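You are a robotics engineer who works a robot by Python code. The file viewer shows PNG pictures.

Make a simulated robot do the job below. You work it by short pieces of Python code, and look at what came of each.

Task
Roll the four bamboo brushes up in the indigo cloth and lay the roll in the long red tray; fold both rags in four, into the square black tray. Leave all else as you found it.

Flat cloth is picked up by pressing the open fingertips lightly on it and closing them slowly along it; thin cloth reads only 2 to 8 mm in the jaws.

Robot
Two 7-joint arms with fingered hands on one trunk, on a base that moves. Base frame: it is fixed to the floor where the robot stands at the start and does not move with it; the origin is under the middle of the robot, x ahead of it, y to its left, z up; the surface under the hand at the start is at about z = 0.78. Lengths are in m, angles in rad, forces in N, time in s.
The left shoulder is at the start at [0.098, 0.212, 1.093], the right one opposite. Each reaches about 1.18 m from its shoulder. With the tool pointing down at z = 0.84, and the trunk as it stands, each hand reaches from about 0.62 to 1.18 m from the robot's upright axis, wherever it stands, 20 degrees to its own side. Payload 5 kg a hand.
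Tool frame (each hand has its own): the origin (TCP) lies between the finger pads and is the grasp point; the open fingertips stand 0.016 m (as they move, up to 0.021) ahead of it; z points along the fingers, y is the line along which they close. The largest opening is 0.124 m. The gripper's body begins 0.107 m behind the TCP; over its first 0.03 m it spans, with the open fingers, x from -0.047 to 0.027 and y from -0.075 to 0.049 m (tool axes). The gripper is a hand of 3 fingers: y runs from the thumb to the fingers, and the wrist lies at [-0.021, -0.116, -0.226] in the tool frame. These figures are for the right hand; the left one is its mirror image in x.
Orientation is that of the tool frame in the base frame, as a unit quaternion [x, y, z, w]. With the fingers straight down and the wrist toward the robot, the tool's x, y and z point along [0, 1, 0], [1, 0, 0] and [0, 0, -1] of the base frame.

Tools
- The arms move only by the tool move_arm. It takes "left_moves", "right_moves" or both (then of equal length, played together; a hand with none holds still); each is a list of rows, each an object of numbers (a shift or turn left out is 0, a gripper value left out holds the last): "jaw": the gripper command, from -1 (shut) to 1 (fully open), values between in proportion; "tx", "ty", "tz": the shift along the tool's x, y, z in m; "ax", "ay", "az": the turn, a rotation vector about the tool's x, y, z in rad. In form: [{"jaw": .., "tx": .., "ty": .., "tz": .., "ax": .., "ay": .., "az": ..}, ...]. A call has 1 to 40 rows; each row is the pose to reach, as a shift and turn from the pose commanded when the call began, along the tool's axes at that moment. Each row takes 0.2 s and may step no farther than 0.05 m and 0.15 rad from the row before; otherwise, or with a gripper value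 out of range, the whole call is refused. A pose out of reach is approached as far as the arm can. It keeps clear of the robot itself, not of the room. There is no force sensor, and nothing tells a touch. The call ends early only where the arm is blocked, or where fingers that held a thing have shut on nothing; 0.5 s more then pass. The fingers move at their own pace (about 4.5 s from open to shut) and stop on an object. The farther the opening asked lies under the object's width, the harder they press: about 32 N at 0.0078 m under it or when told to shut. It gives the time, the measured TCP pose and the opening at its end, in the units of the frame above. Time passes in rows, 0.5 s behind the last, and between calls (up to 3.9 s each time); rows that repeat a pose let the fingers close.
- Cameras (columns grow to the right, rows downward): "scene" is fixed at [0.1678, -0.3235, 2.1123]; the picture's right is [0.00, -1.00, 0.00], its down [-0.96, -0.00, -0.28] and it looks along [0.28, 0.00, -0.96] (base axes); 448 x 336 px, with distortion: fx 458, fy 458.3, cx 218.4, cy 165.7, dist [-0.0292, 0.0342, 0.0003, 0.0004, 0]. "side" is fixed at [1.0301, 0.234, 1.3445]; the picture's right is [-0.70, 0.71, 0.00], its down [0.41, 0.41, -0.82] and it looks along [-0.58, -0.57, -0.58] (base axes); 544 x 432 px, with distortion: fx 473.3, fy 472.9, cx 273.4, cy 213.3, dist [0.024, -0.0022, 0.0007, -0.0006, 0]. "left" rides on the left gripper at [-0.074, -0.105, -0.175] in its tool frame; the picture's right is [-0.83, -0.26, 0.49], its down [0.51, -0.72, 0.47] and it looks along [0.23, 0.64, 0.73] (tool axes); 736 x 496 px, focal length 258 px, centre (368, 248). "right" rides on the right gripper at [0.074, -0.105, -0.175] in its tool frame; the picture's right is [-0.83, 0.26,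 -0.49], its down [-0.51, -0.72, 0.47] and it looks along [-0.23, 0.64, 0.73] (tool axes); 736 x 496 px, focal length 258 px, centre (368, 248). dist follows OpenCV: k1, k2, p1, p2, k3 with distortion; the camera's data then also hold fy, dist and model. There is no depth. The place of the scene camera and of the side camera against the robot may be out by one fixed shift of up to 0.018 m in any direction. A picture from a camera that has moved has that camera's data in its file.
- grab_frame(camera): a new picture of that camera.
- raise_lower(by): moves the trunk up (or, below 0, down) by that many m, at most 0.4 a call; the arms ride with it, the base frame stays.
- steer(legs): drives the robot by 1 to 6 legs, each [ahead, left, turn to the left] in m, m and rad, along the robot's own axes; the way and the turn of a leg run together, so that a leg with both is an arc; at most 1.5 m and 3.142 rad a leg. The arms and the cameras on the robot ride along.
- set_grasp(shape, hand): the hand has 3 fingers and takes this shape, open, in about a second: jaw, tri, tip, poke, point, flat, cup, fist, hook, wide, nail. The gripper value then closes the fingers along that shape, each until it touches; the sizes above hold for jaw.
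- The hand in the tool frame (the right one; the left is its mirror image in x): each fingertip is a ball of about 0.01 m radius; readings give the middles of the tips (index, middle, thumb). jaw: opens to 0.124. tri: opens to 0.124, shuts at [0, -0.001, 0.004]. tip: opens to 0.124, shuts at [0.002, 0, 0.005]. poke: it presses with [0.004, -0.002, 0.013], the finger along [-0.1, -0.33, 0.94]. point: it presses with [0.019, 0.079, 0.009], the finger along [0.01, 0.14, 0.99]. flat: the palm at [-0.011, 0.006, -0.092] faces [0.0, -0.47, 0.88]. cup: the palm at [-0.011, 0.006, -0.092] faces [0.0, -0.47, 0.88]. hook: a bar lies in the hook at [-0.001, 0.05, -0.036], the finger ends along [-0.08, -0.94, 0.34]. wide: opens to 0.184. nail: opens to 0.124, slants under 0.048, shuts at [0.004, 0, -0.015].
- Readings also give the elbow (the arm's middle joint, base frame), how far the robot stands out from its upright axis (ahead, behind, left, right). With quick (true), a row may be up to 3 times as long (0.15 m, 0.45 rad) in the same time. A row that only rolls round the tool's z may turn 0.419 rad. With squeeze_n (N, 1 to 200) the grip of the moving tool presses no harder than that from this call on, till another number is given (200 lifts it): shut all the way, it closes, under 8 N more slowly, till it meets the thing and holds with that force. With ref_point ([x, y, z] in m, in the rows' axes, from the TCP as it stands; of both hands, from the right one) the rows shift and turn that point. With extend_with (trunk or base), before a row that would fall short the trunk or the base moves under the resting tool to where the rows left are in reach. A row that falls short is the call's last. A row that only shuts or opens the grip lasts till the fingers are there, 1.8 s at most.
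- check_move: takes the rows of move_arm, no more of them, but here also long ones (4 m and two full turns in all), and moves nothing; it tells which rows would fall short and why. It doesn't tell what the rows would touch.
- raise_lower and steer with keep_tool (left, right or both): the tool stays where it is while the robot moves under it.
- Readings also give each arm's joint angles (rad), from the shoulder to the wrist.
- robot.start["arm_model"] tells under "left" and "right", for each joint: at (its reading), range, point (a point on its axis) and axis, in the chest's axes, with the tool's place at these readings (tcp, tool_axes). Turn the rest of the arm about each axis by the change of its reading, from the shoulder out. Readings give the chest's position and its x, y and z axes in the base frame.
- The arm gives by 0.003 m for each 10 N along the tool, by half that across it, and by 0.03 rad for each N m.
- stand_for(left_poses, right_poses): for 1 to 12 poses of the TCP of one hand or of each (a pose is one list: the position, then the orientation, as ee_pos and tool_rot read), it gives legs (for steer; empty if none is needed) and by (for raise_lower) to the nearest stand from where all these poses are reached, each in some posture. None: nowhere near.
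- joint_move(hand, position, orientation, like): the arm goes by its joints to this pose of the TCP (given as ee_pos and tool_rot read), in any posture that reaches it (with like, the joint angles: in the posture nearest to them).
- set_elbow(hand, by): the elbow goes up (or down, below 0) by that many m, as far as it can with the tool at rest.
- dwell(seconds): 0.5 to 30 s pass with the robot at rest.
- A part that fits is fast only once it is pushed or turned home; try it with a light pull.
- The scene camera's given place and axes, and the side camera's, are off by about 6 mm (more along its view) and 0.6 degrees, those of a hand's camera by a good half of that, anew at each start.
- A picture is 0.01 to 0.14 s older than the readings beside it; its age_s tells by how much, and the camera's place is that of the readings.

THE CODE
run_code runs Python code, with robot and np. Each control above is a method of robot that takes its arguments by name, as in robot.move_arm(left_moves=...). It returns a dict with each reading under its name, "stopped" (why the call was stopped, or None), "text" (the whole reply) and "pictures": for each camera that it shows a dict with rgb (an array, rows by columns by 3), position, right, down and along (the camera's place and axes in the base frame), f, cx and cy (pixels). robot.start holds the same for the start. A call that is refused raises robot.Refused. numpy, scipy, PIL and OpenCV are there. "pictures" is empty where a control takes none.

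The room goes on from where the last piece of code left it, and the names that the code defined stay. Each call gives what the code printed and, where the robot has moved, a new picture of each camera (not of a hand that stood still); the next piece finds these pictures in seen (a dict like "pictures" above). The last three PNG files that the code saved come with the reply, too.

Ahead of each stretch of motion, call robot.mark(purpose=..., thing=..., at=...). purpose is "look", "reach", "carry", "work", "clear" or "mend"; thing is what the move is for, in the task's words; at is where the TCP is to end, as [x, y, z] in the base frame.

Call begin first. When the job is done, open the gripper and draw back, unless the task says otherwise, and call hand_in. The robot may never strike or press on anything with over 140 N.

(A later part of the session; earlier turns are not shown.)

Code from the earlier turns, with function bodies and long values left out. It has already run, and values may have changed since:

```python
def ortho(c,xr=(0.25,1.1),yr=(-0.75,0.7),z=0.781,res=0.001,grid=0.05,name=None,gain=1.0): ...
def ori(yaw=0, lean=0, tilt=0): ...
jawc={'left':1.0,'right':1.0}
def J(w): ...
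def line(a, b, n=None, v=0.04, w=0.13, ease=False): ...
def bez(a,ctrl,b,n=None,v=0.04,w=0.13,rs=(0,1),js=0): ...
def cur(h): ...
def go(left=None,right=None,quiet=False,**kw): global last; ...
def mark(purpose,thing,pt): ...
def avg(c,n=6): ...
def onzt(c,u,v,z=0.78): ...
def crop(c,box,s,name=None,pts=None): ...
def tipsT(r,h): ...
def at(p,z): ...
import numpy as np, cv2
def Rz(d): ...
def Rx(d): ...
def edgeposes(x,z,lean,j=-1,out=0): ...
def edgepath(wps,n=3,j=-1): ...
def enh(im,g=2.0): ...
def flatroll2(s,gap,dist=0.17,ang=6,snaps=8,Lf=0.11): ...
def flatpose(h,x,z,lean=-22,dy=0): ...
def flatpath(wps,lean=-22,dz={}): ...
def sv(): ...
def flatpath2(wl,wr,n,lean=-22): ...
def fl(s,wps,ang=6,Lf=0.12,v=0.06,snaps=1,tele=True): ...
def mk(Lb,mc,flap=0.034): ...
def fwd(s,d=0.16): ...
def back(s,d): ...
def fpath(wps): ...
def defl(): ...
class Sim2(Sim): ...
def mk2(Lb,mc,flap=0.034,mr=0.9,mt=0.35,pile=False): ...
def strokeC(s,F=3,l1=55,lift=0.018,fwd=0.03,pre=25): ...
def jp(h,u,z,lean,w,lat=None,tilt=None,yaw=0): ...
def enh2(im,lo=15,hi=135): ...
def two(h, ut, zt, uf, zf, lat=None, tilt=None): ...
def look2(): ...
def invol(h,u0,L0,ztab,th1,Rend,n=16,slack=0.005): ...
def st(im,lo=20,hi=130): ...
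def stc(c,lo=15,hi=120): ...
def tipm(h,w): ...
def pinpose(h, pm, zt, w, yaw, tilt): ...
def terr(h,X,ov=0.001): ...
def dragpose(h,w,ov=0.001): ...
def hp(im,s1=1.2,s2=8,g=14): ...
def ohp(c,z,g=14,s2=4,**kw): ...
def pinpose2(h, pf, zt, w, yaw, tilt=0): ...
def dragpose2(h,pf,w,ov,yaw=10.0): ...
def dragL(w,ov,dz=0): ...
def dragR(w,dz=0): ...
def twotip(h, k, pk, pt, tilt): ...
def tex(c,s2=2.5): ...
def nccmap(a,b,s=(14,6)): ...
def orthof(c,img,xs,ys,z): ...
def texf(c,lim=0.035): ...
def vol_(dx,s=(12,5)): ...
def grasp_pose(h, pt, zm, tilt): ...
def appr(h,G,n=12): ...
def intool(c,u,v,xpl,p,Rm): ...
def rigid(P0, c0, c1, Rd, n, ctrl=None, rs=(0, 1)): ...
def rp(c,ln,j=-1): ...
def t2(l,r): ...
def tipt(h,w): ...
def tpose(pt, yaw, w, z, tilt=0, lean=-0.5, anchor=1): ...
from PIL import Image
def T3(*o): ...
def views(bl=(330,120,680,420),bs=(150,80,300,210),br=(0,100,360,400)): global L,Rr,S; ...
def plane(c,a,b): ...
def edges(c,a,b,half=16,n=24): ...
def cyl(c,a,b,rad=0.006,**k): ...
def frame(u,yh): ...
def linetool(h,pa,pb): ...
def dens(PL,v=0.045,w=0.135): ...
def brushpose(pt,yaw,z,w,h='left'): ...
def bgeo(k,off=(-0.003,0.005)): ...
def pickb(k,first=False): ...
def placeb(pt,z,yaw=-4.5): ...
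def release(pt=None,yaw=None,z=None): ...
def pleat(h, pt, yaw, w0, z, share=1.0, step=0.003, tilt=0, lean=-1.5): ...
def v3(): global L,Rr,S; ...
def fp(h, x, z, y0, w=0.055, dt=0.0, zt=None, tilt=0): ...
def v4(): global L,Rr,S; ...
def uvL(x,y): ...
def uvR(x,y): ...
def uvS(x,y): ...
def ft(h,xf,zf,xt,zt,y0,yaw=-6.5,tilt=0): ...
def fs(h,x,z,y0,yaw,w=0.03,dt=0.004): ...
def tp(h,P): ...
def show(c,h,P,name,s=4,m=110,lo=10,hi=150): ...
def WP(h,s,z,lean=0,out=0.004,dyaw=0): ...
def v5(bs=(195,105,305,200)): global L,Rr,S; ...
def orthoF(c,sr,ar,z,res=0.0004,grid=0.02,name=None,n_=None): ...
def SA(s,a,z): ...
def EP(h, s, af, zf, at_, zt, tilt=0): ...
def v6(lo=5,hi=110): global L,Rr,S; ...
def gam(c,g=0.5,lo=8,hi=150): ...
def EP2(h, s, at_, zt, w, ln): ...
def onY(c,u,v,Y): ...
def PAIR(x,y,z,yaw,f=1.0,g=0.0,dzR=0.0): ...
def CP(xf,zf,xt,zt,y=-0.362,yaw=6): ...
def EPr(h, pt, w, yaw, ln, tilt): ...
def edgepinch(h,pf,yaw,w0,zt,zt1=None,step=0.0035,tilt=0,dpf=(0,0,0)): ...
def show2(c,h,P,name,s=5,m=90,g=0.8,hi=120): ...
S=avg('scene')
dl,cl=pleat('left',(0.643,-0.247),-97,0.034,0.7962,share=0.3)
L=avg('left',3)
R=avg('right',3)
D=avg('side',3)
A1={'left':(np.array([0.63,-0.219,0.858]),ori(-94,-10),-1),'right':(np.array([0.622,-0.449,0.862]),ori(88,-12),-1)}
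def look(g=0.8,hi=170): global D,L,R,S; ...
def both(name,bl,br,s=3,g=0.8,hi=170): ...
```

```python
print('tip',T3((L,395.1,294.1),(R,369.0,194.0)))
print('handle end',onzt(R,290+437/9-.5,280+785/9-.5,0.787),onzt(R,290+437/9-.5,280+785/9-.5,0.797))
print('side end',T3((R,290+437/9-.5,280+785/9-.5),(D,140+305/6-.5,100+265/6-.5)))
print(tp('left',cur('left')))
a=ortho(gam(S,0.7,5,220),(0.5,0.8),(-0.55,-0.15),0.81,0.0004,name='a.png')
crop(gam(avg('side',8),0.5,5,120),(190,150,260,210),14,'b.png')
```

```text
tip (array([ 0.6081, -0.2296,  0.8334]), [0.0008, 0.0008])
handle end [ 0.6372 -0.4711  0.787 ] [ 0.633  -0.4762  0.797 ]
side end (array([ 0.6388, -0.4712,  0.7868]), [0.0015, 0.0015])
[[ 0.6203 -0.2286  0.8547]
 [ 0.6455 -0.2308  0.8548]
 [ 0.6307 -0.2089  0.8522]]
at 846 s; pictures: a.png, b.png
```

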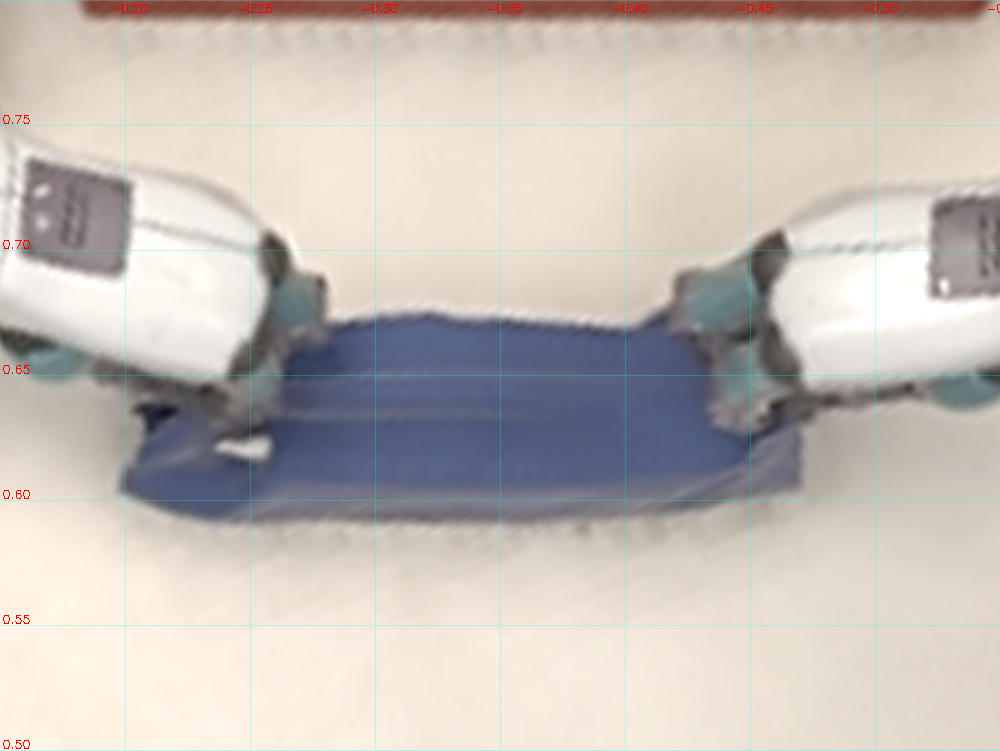

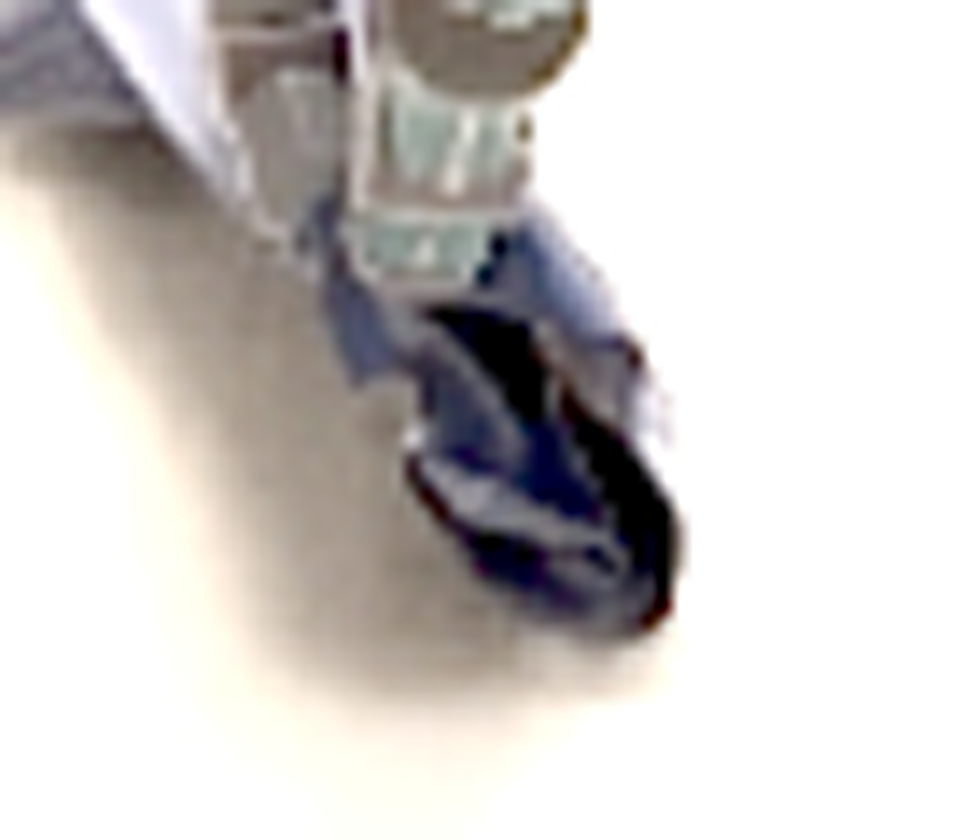

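```python
A2={'left':(np.array([0.545,-0.217,0.838]),ori(-92,-10),-1),'right':(np.array([0.535,-0.447,0.835]),ori(88,-12),-1)}
mark('mend','indigo cloth',A2['right'][0])
PL={h:bez(cur(h),[at((cur(h)[0]+A2[h][0])/2+[-0.01,0,0],0.868)],A2[h],n=9) for h in A2}
r=go(**PL)
look();both('a.png',(250,120,490,400),(260,130,500,410))
crop(gam(D,0.7,5,200),(160,110,310,230),6,'b.png')
a=ortho(gam(S,0.7,5,220),(0.45,0.75),(-0.55,-0.15),0.795,0.0004,name='c.png')
```

```text
t 848.5 left at [ 0.5449 -0.2173  0.8389] err mm [-0.1 -0.3  0.9] rot [-0.005 -0.004 -0.001] w 0.0014 tips [[-0.0057, 0.0111, 0.0045], [0.0144, 0.0074, 0.0039], [0.0024, -0.0064, 0.0008]]
t 848.5 right at [ 0.5352 -0.4462  0.8358] err mm [0.2 0.8 0.8] rot [ 0.    -0.001 -0.   ] w 0.0042 tips [[0.007, 0.0107, 0.0045], [-0.015, 0.0095, 0.0034], [-0.0024, -0.0062, 0.0006]]
at 851 s; pictures: scene, right, left, side, a.png, b.png, c.png
```

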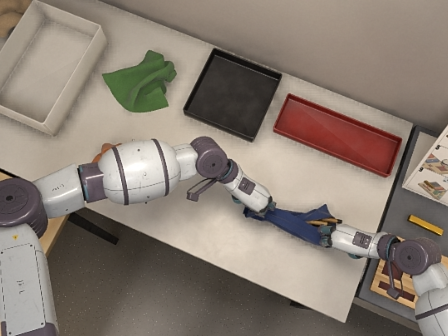

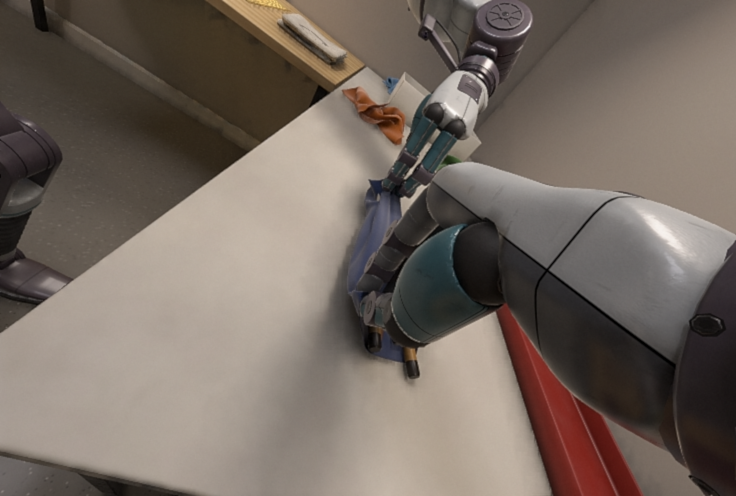

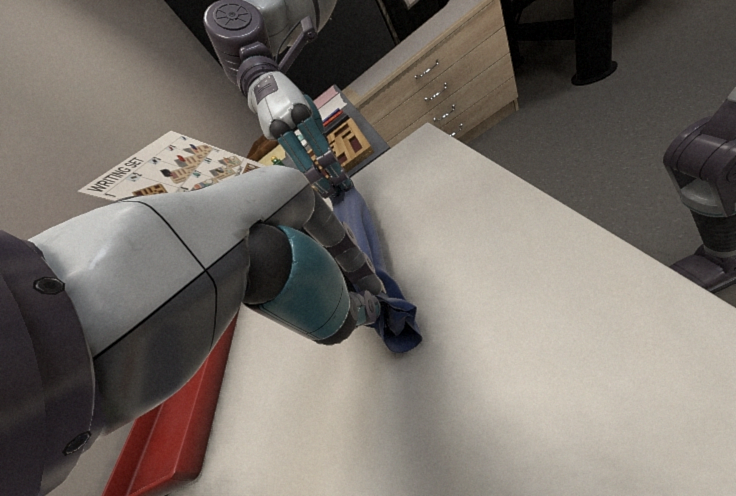

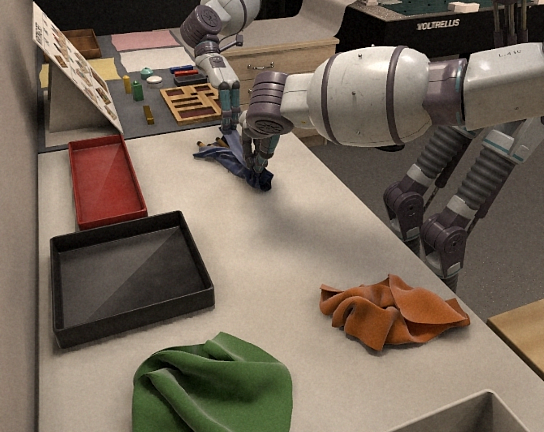

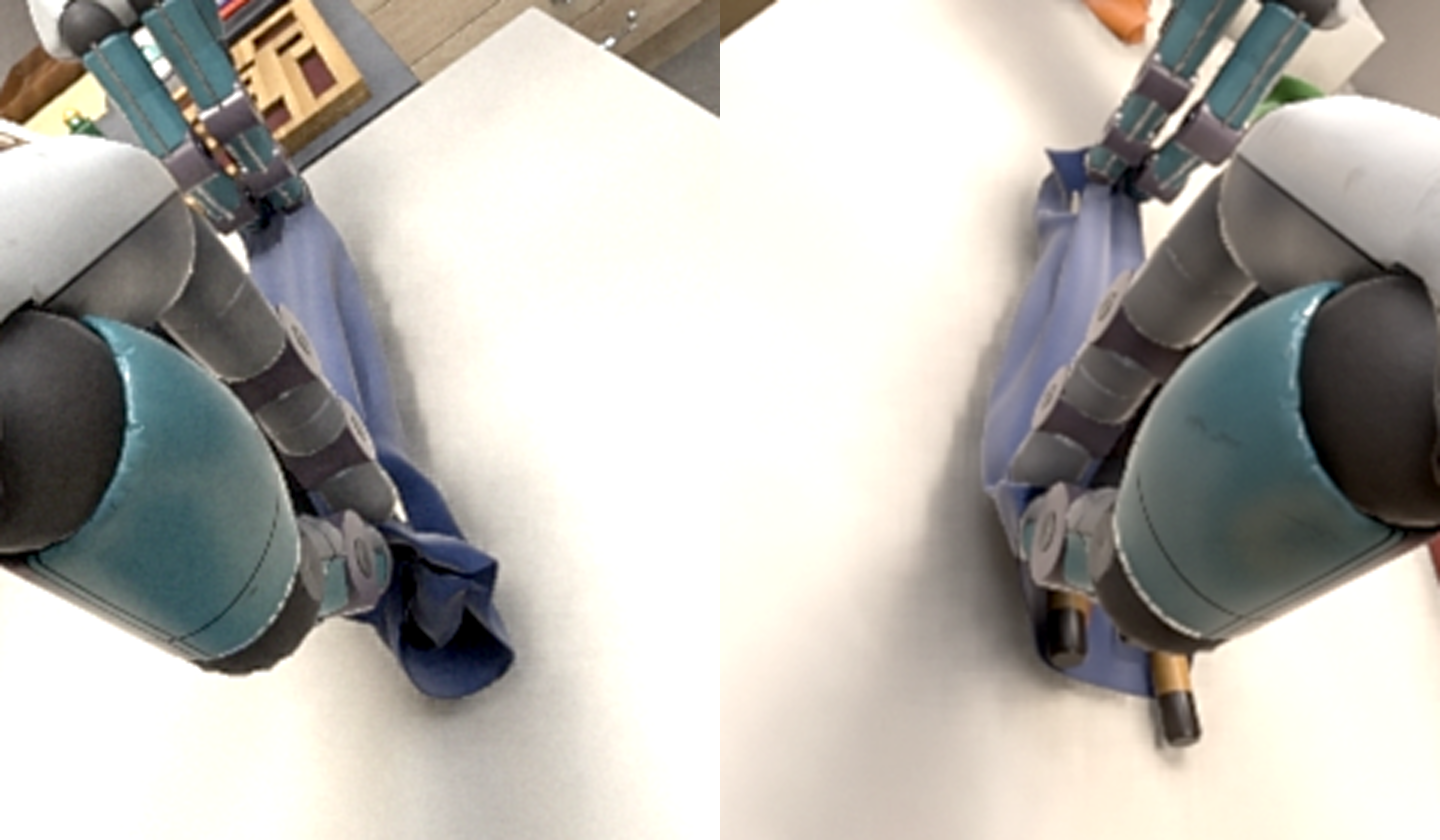

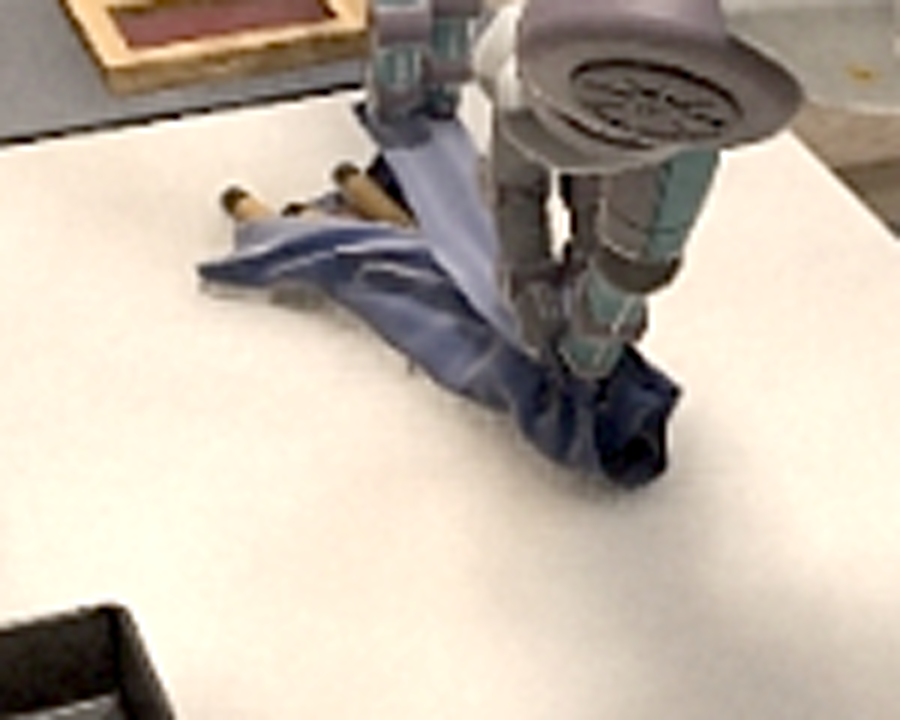

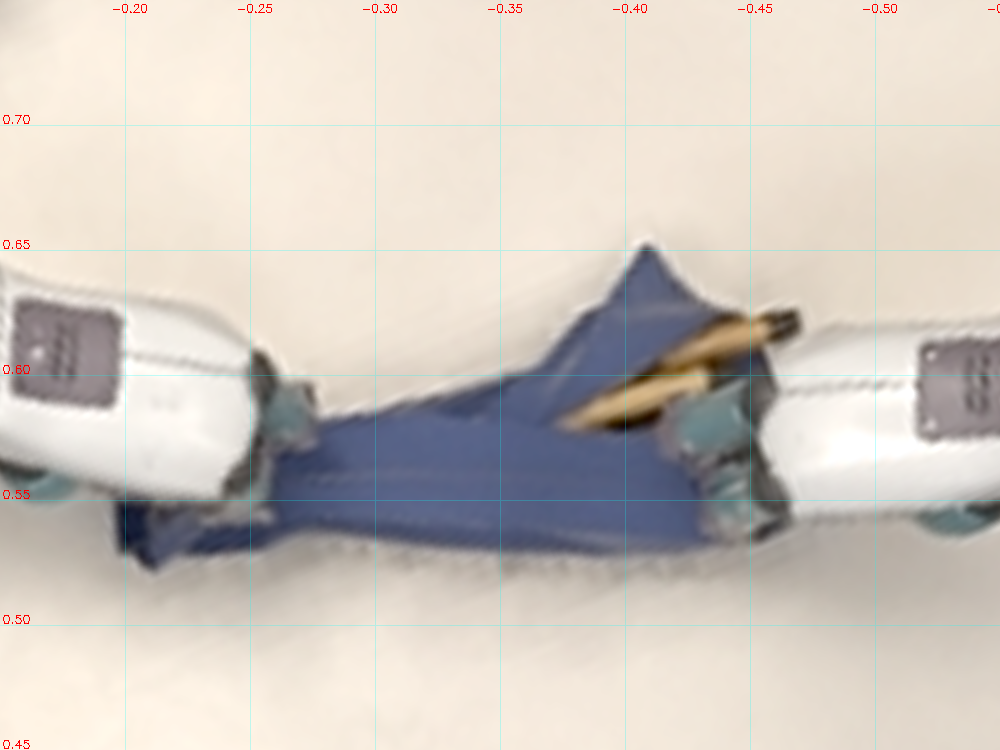

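```python
P1=(np.array([0.478,-0.434,0.803]),ori(80,-8),-1)
mark('mend','indigo cloth',P1[0])
r=go(right=bez(cur('right'),[[0.49,-0.437,0.83]],P1,n=6),quiet=True)
H=(np.array([0.555,-0.44,0.875]),ori(12,-1.5),J(0.03))
mark('clear','indigo cloth',H[0])
o=(P1[0],P1[1],J(0.03))
r=go(right=[(P1[0],P1[1],J(0.016)),o]+bez(o,[[0.472,-0.44,0.86],[0.50,-0.44,0.88]],H,n=13,rs=(0.15,1)))
look()
crop(gam(R,0.7,8,170),(200,130,500,400),4,'a.png')
crop(gam(D,0.7,5,200),(170,110,320,230),6,'b.png')
a=ortho(gam(S,0.7,5,220),(0.42,0.72),(-0.55,-0.15),0.795,0.0004,name='c.png')
```

```text
t 857.7 right at [ 0.5555 -0.4396  0.8749] err mm [ 0.5  0.4 -0.1] rot [-0.002  0.001 -0.002] w 0.0277 tips [[0.0091, 0.0239, 0.0049], [-0.0159, 0.0255, 0.0053], [0.0002, -0.0257, 0.0038]]
at 860 s; pictures: scene, right, side, a.png, b.png, c.png
```

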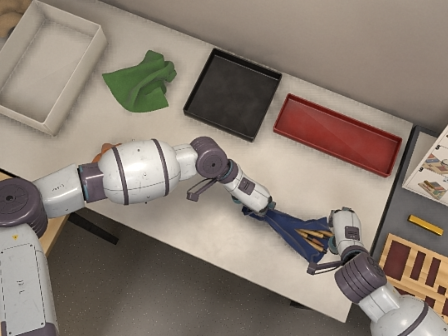

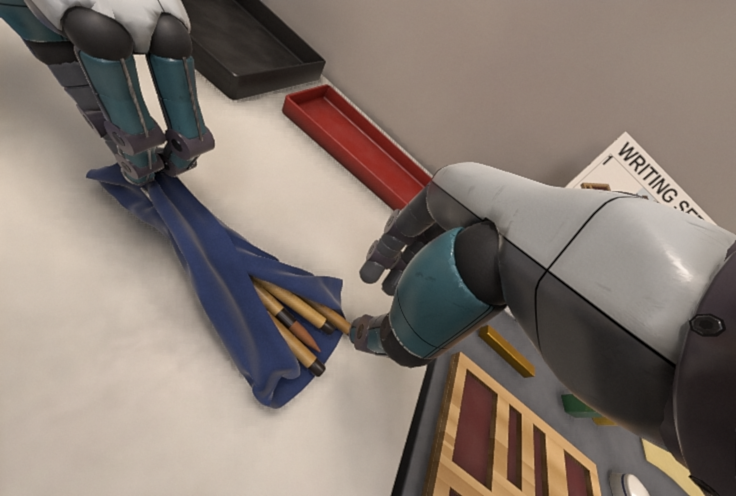

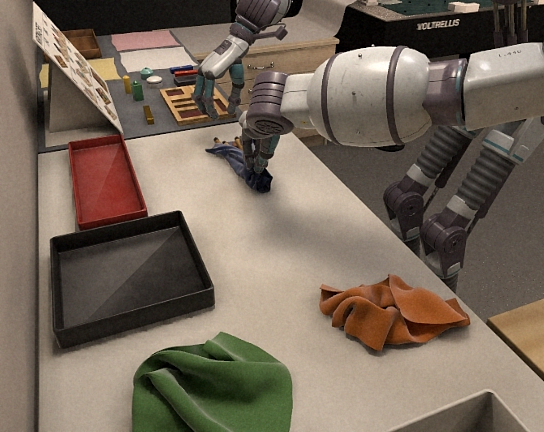

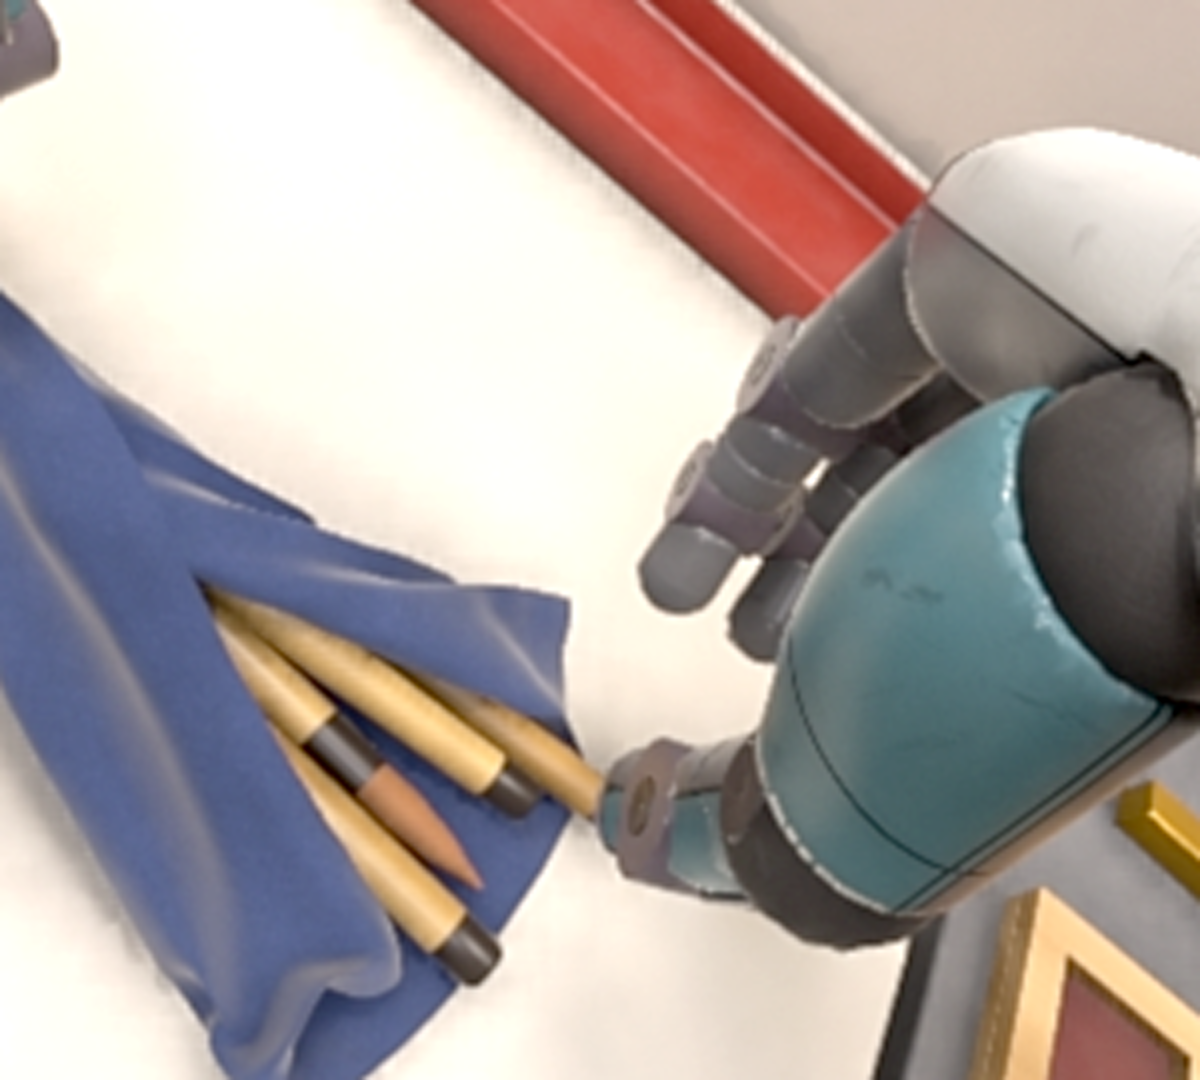

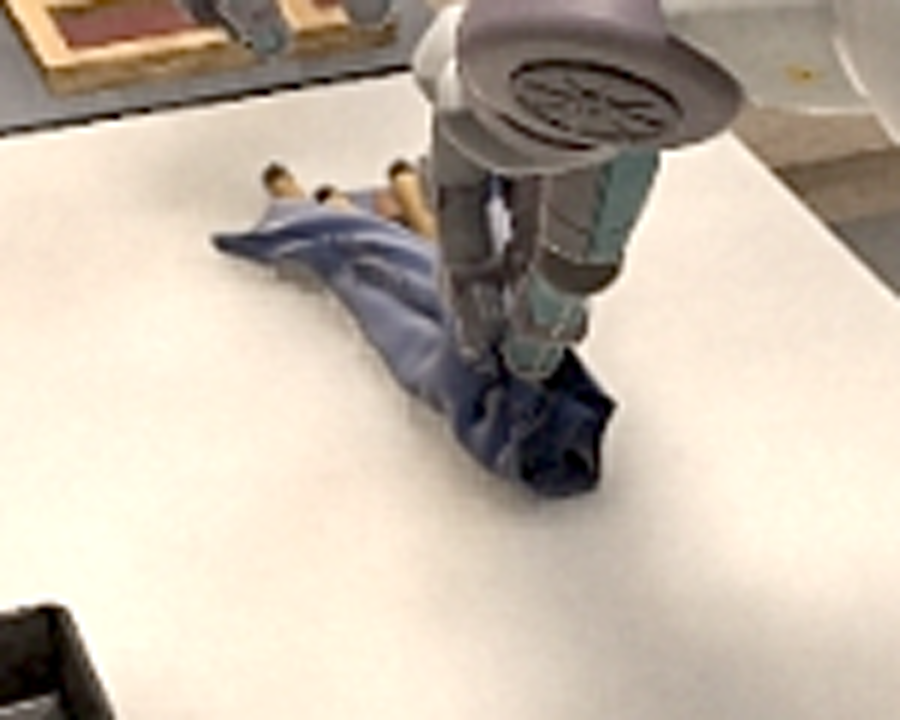

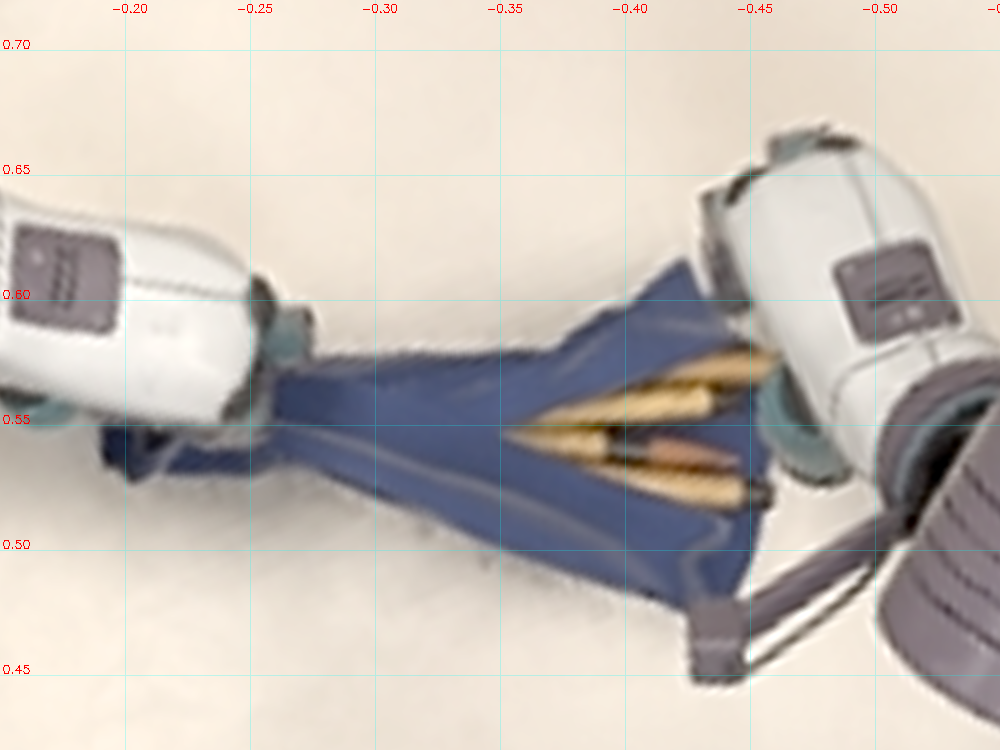

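```python
crop(gam(R,0.6,8,150),(80,140,220,250),8,'a.png')
crop(gam(L,0.6,5,130),(330,230,460,360),8,'b.png')
a=ortho(gam(R,0.7,8,170),(0.44,0.64),(-0.51,-0.19),0.792,0.0003,0.02,name='c.png')
```

```text
at 860 s; pictures: a.png, b.png, c.png
```

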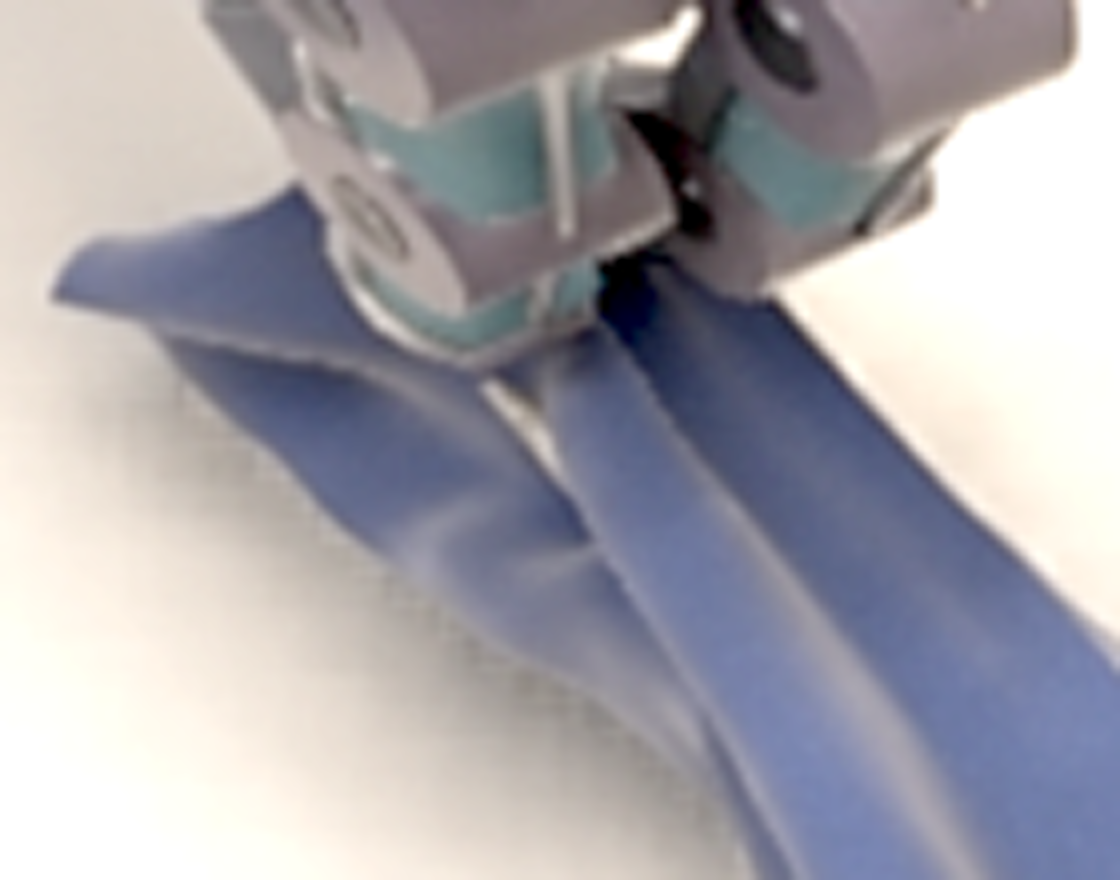

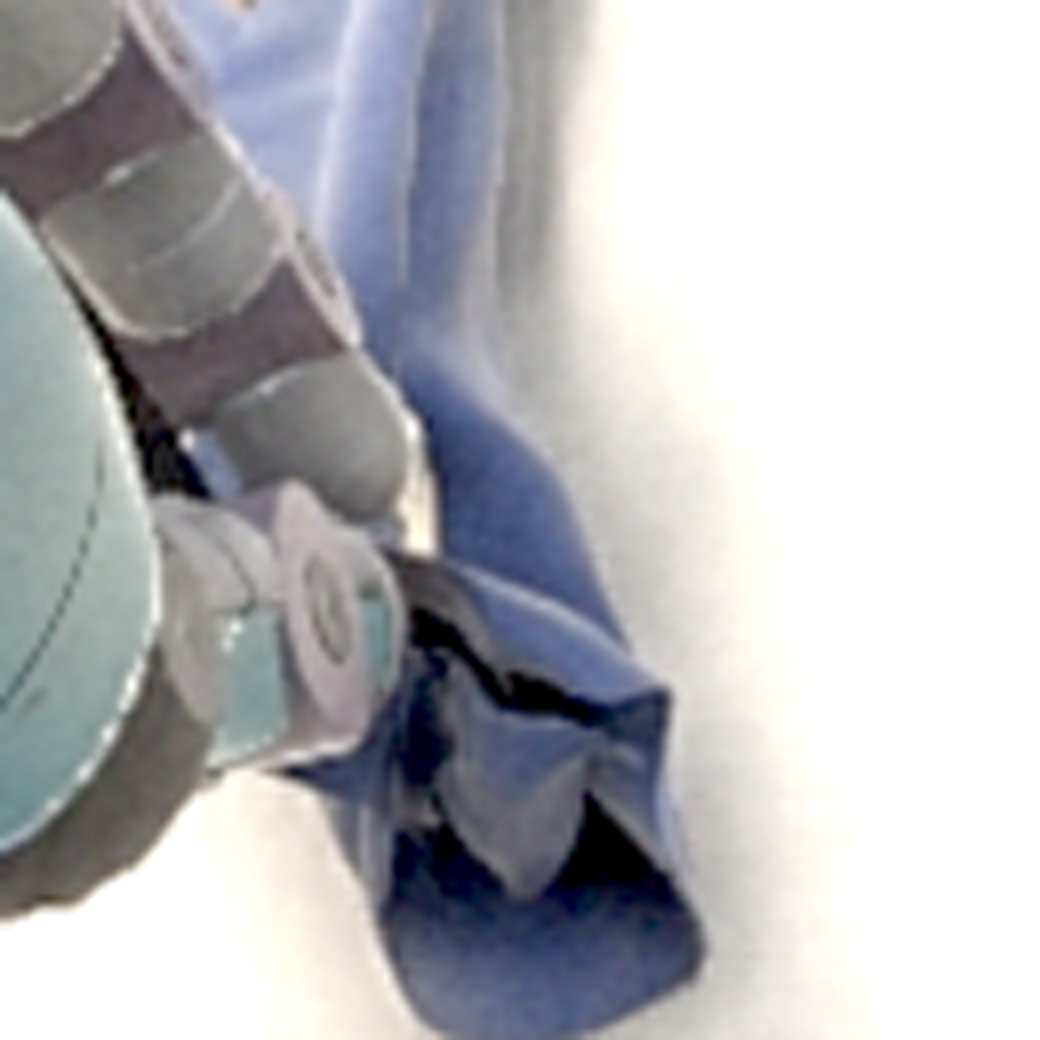

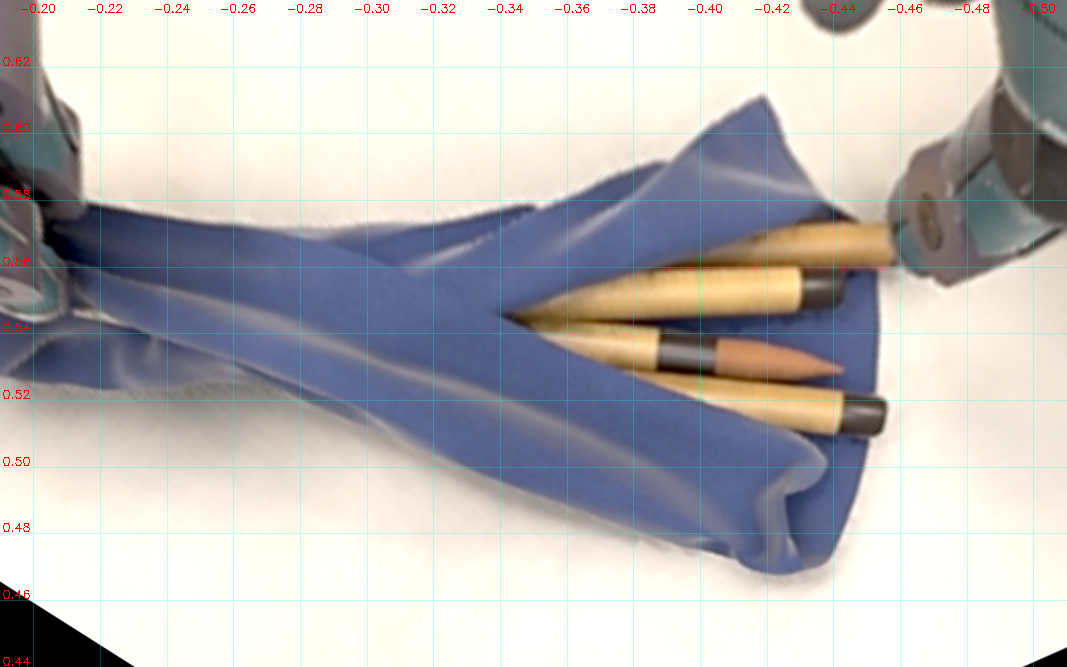

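```python
print('tip',T3((R,140.3,187.3),(L,383.5,299.5)))
e1=(200+480/4-.5,130+962/4-.5);e3=(200+522/4-.5,130+800/4-.5)
print('b1',T3((R,*e1),(D,170+400/6-.5,110+170/6-.5)))
print('b3',T3((R,*e3),(D,170+327/6-.5,110+195/6-.5)))
crop(gam(L,0.7,5,170),(310,180,400,260),12,'a.png')
crop(gam(avg('side',10),0.7,5,200),(200,125,260,175),16,'b.png')
crop(gam(R,0.8,5,200),(240,265,360,390),9,'c.png')
```

```text
tip (array([ 0.5366, -0.2272,  0.814 ]), [0.0, 0.0])
b1 (array([ 0.5191, -0.4545,  0.7882]), [0.003, 0.003])
b3 (array([ 0.5569, -0.4414,  0.7893]), [0.0025, 0.0025])
at 866 s; pictures: a.png, b.png, c.png
```

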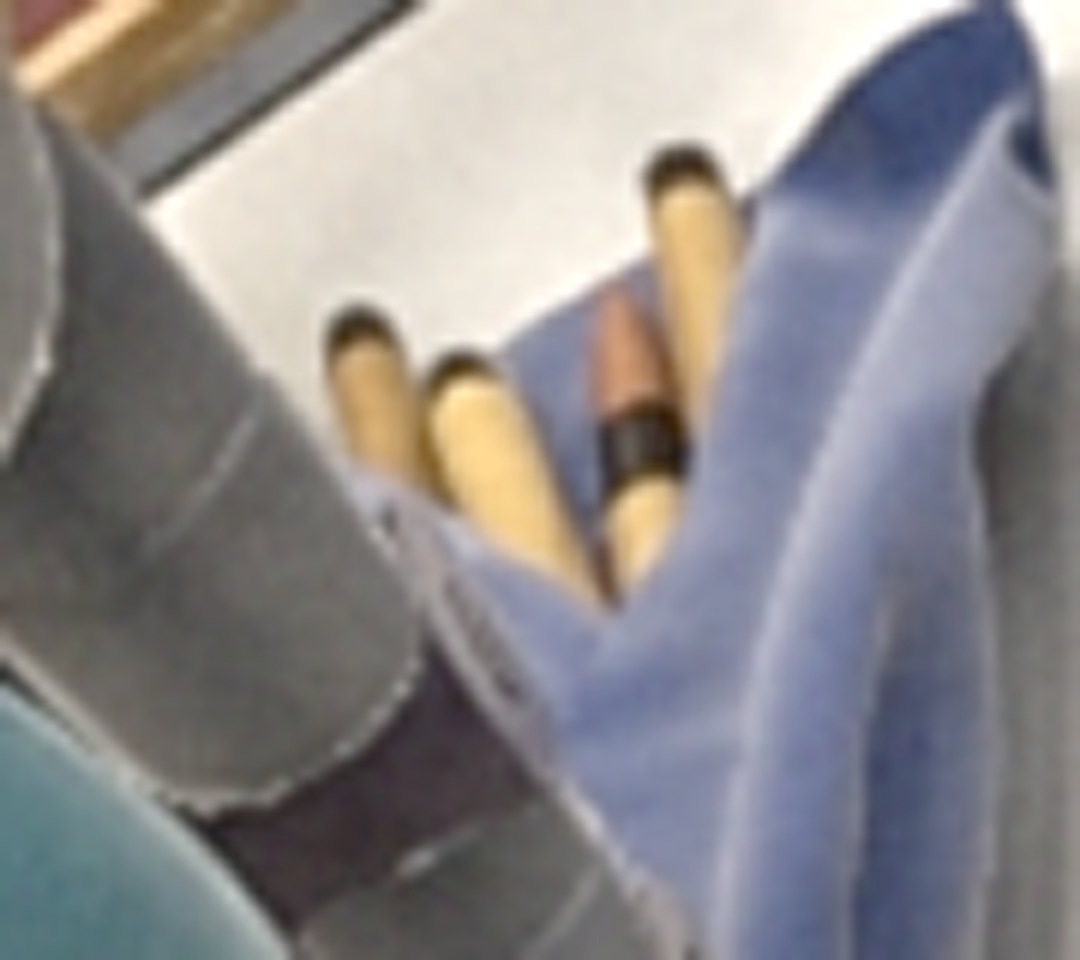

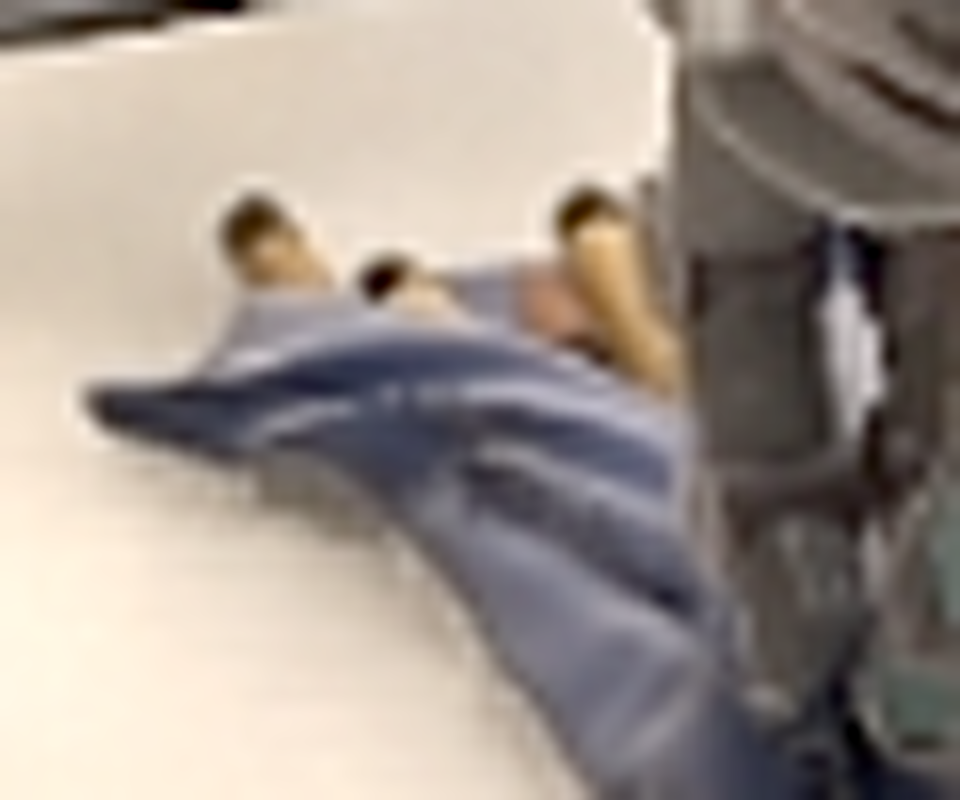

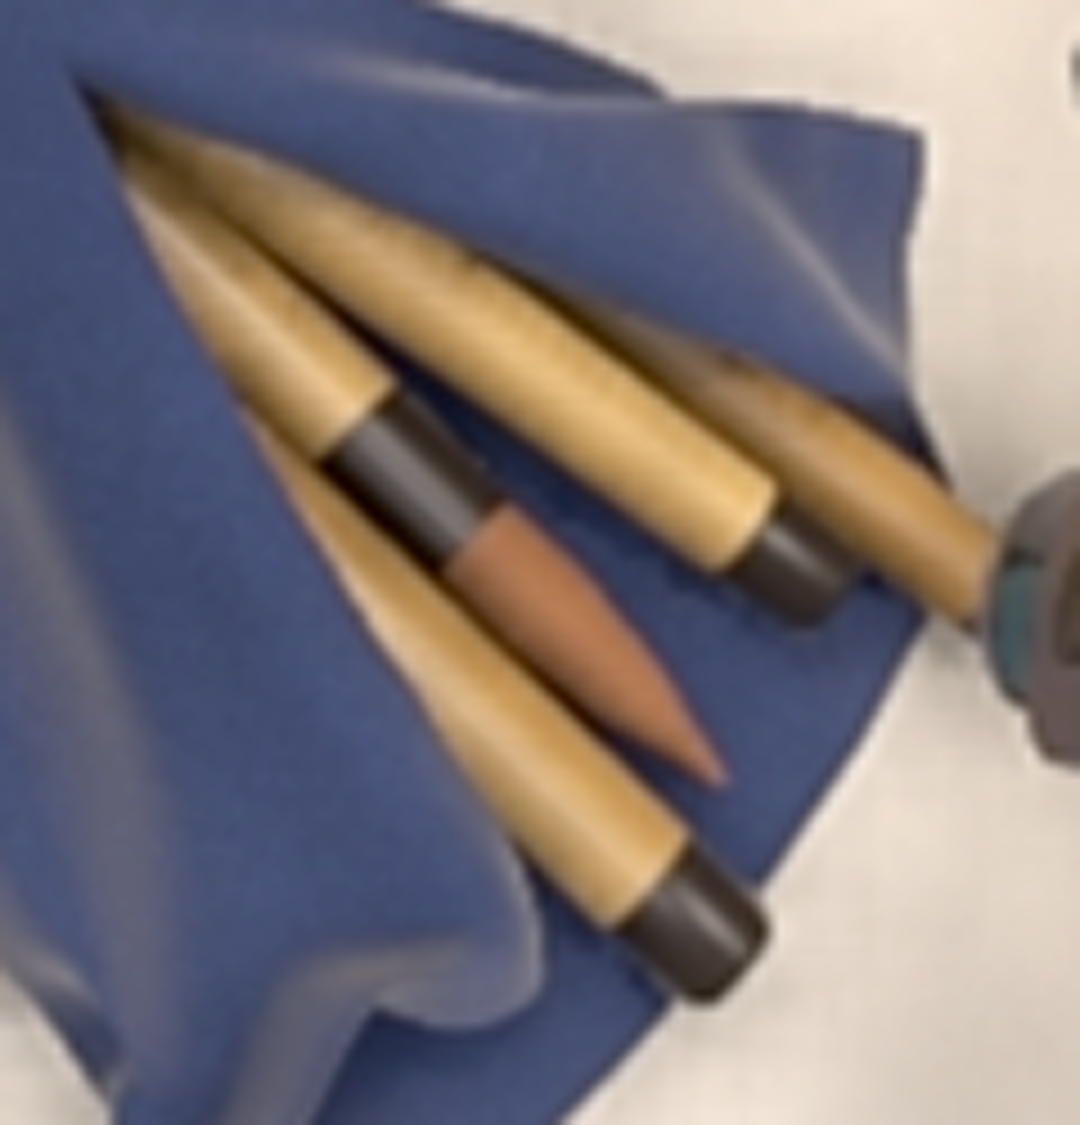

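```python
tip=np.array([0.5366,-0.2272,0.814])
b1=T3((R,240+705/9-.5,265+945/9-.5),(L,310+683/12-.5,180+172/12-.5));b3=T3((R,240+805/9-.5,265+580/9-.5),(L,310+463/12-.5,180+380/12-.5))
print(b1,b3)
pts=np.vstack([np.linspace(b1[0],tip,22)[:11],np.linspace(b3[0],tip,22)[:11]])
D=avg('side',10)
crop(gam(D,0.7,5,200),(200,125,260,175),16,'a.png',pts)
crop(gam(S,0.7,5,200),(280,215,340,265),16,'b.png',pts)
crop(gam(R,0.8,5,200),(240,265,360,390),8,'c.png',pts)
```

```text
(array([ 0.5156, -0.4507,  0.7912]), [0.0007, 0.0007]) (array([ 0.5542, -0.4385,  0.791 ]), [0.0008, 0.0008])
at 872 s; pictures: a.png, b.png, c.png
```

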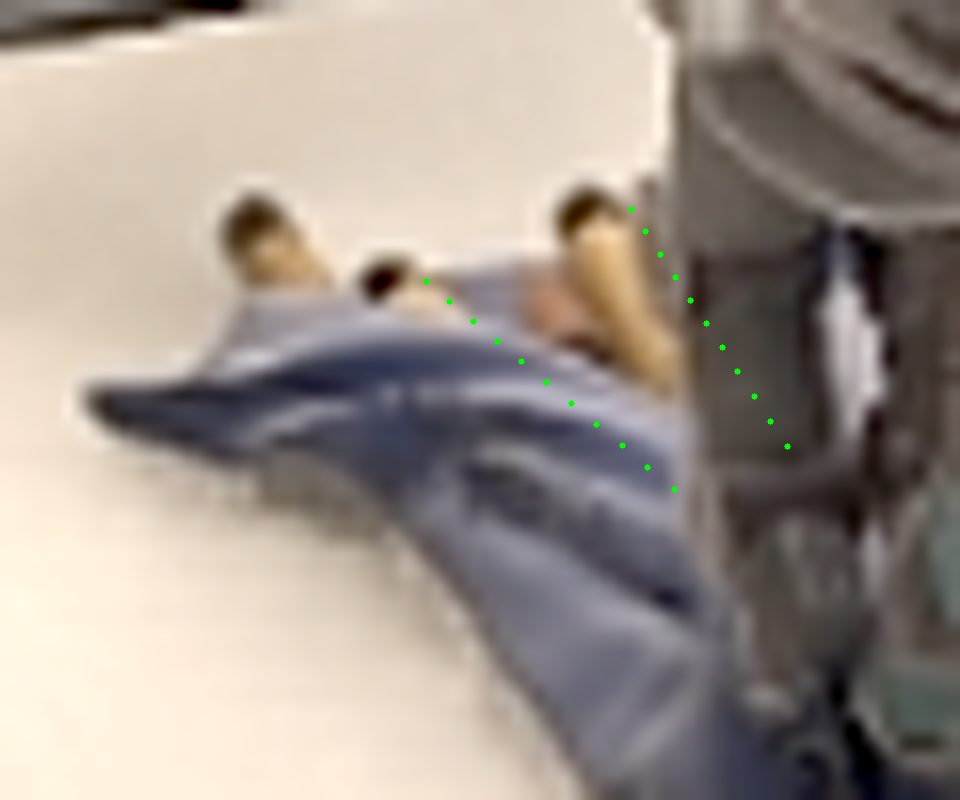

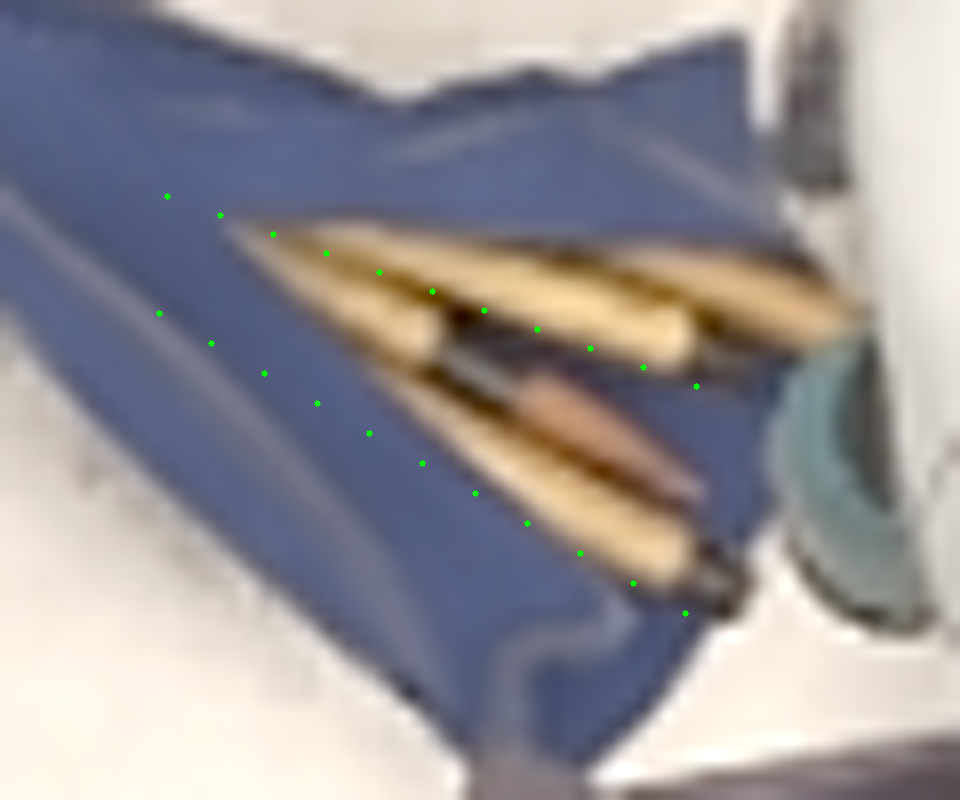

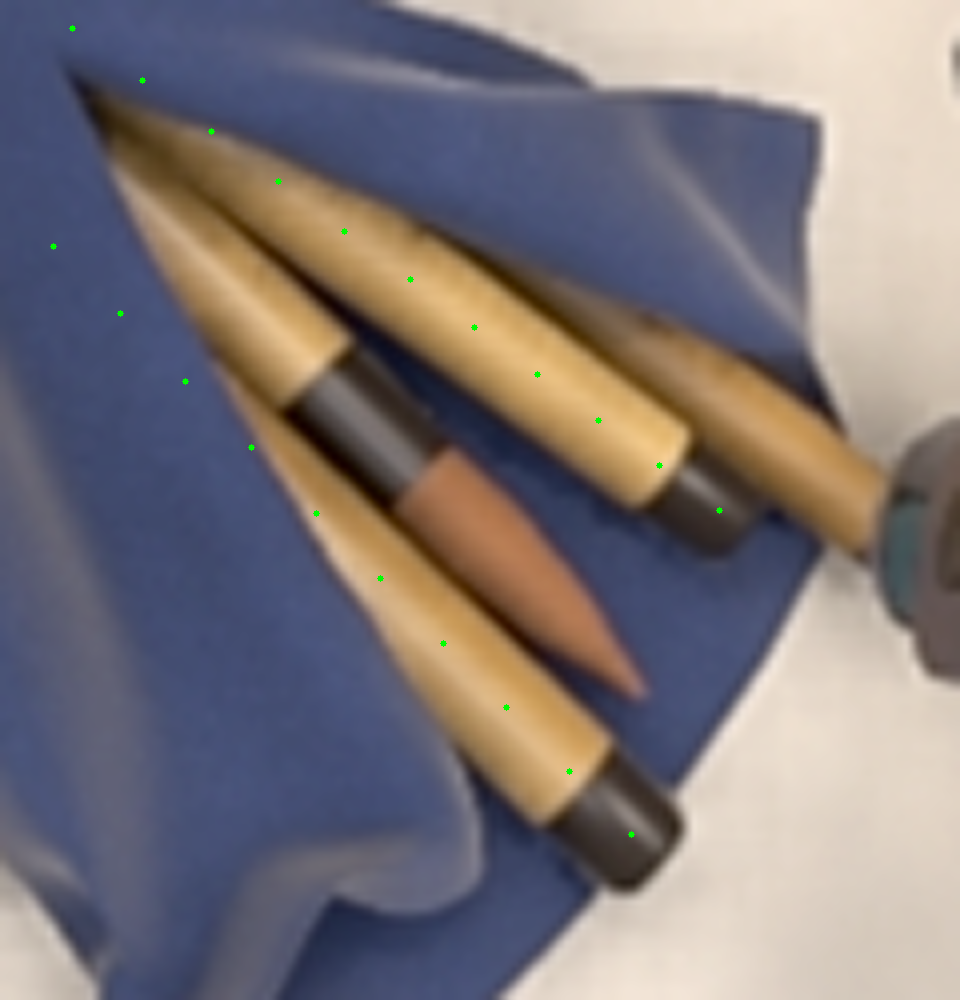

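```python
gp=np.array([0.516,-0.449])
G=brushpose(gp,-5,0.7795,0.024,'right')
mark('mend','bamboo brush',G[0])
r=robot.set_grasp(shape='nail',hand='right');last=r;jawc['right']=1.0
Hh=(G[0]+[0,0,0.032],G[1],G[2])
r=go(right=line(cur('right'),Hh,n=14,ease=True))
print(tipsT(r,'right'))
R=avg('right',3);L=avg('left',3)
T_=tipsT(r,'right')
crop(gam(R,0.8,5,200),(280,220,440,390),6,'a.png',np.vstack([T_,at(T_[0],0.791),at(T_[2],0.791)]))
print(T3((R,0,0),(L,0,0)) and '')
ortho(gam(R,0.7,8,170),(0.46,0.60),(-0.51,-0.36),0.791,0.0002,0.01,name='b.png');
```

```text
t 876.3 right at [ 0.5167 -0.4528  0.811 ] err mm [ 0.   0.3 -0.5] rot [-0.    -0.002  0.003] w 0.0241 tips [[0.0048, 0.022, -0.0148], [-0.0118, -0.004, -0.0568], [0.0025, -0.0225, -0.016]]
[[ 0.5386 -0.4498  0.8264]
 [ 0.5101 -0.4641  0.8677]
 [ 0.494  -0.4484  0.8264]]
at 878 s; pictures: scene, right, side, a.png, b.png
```

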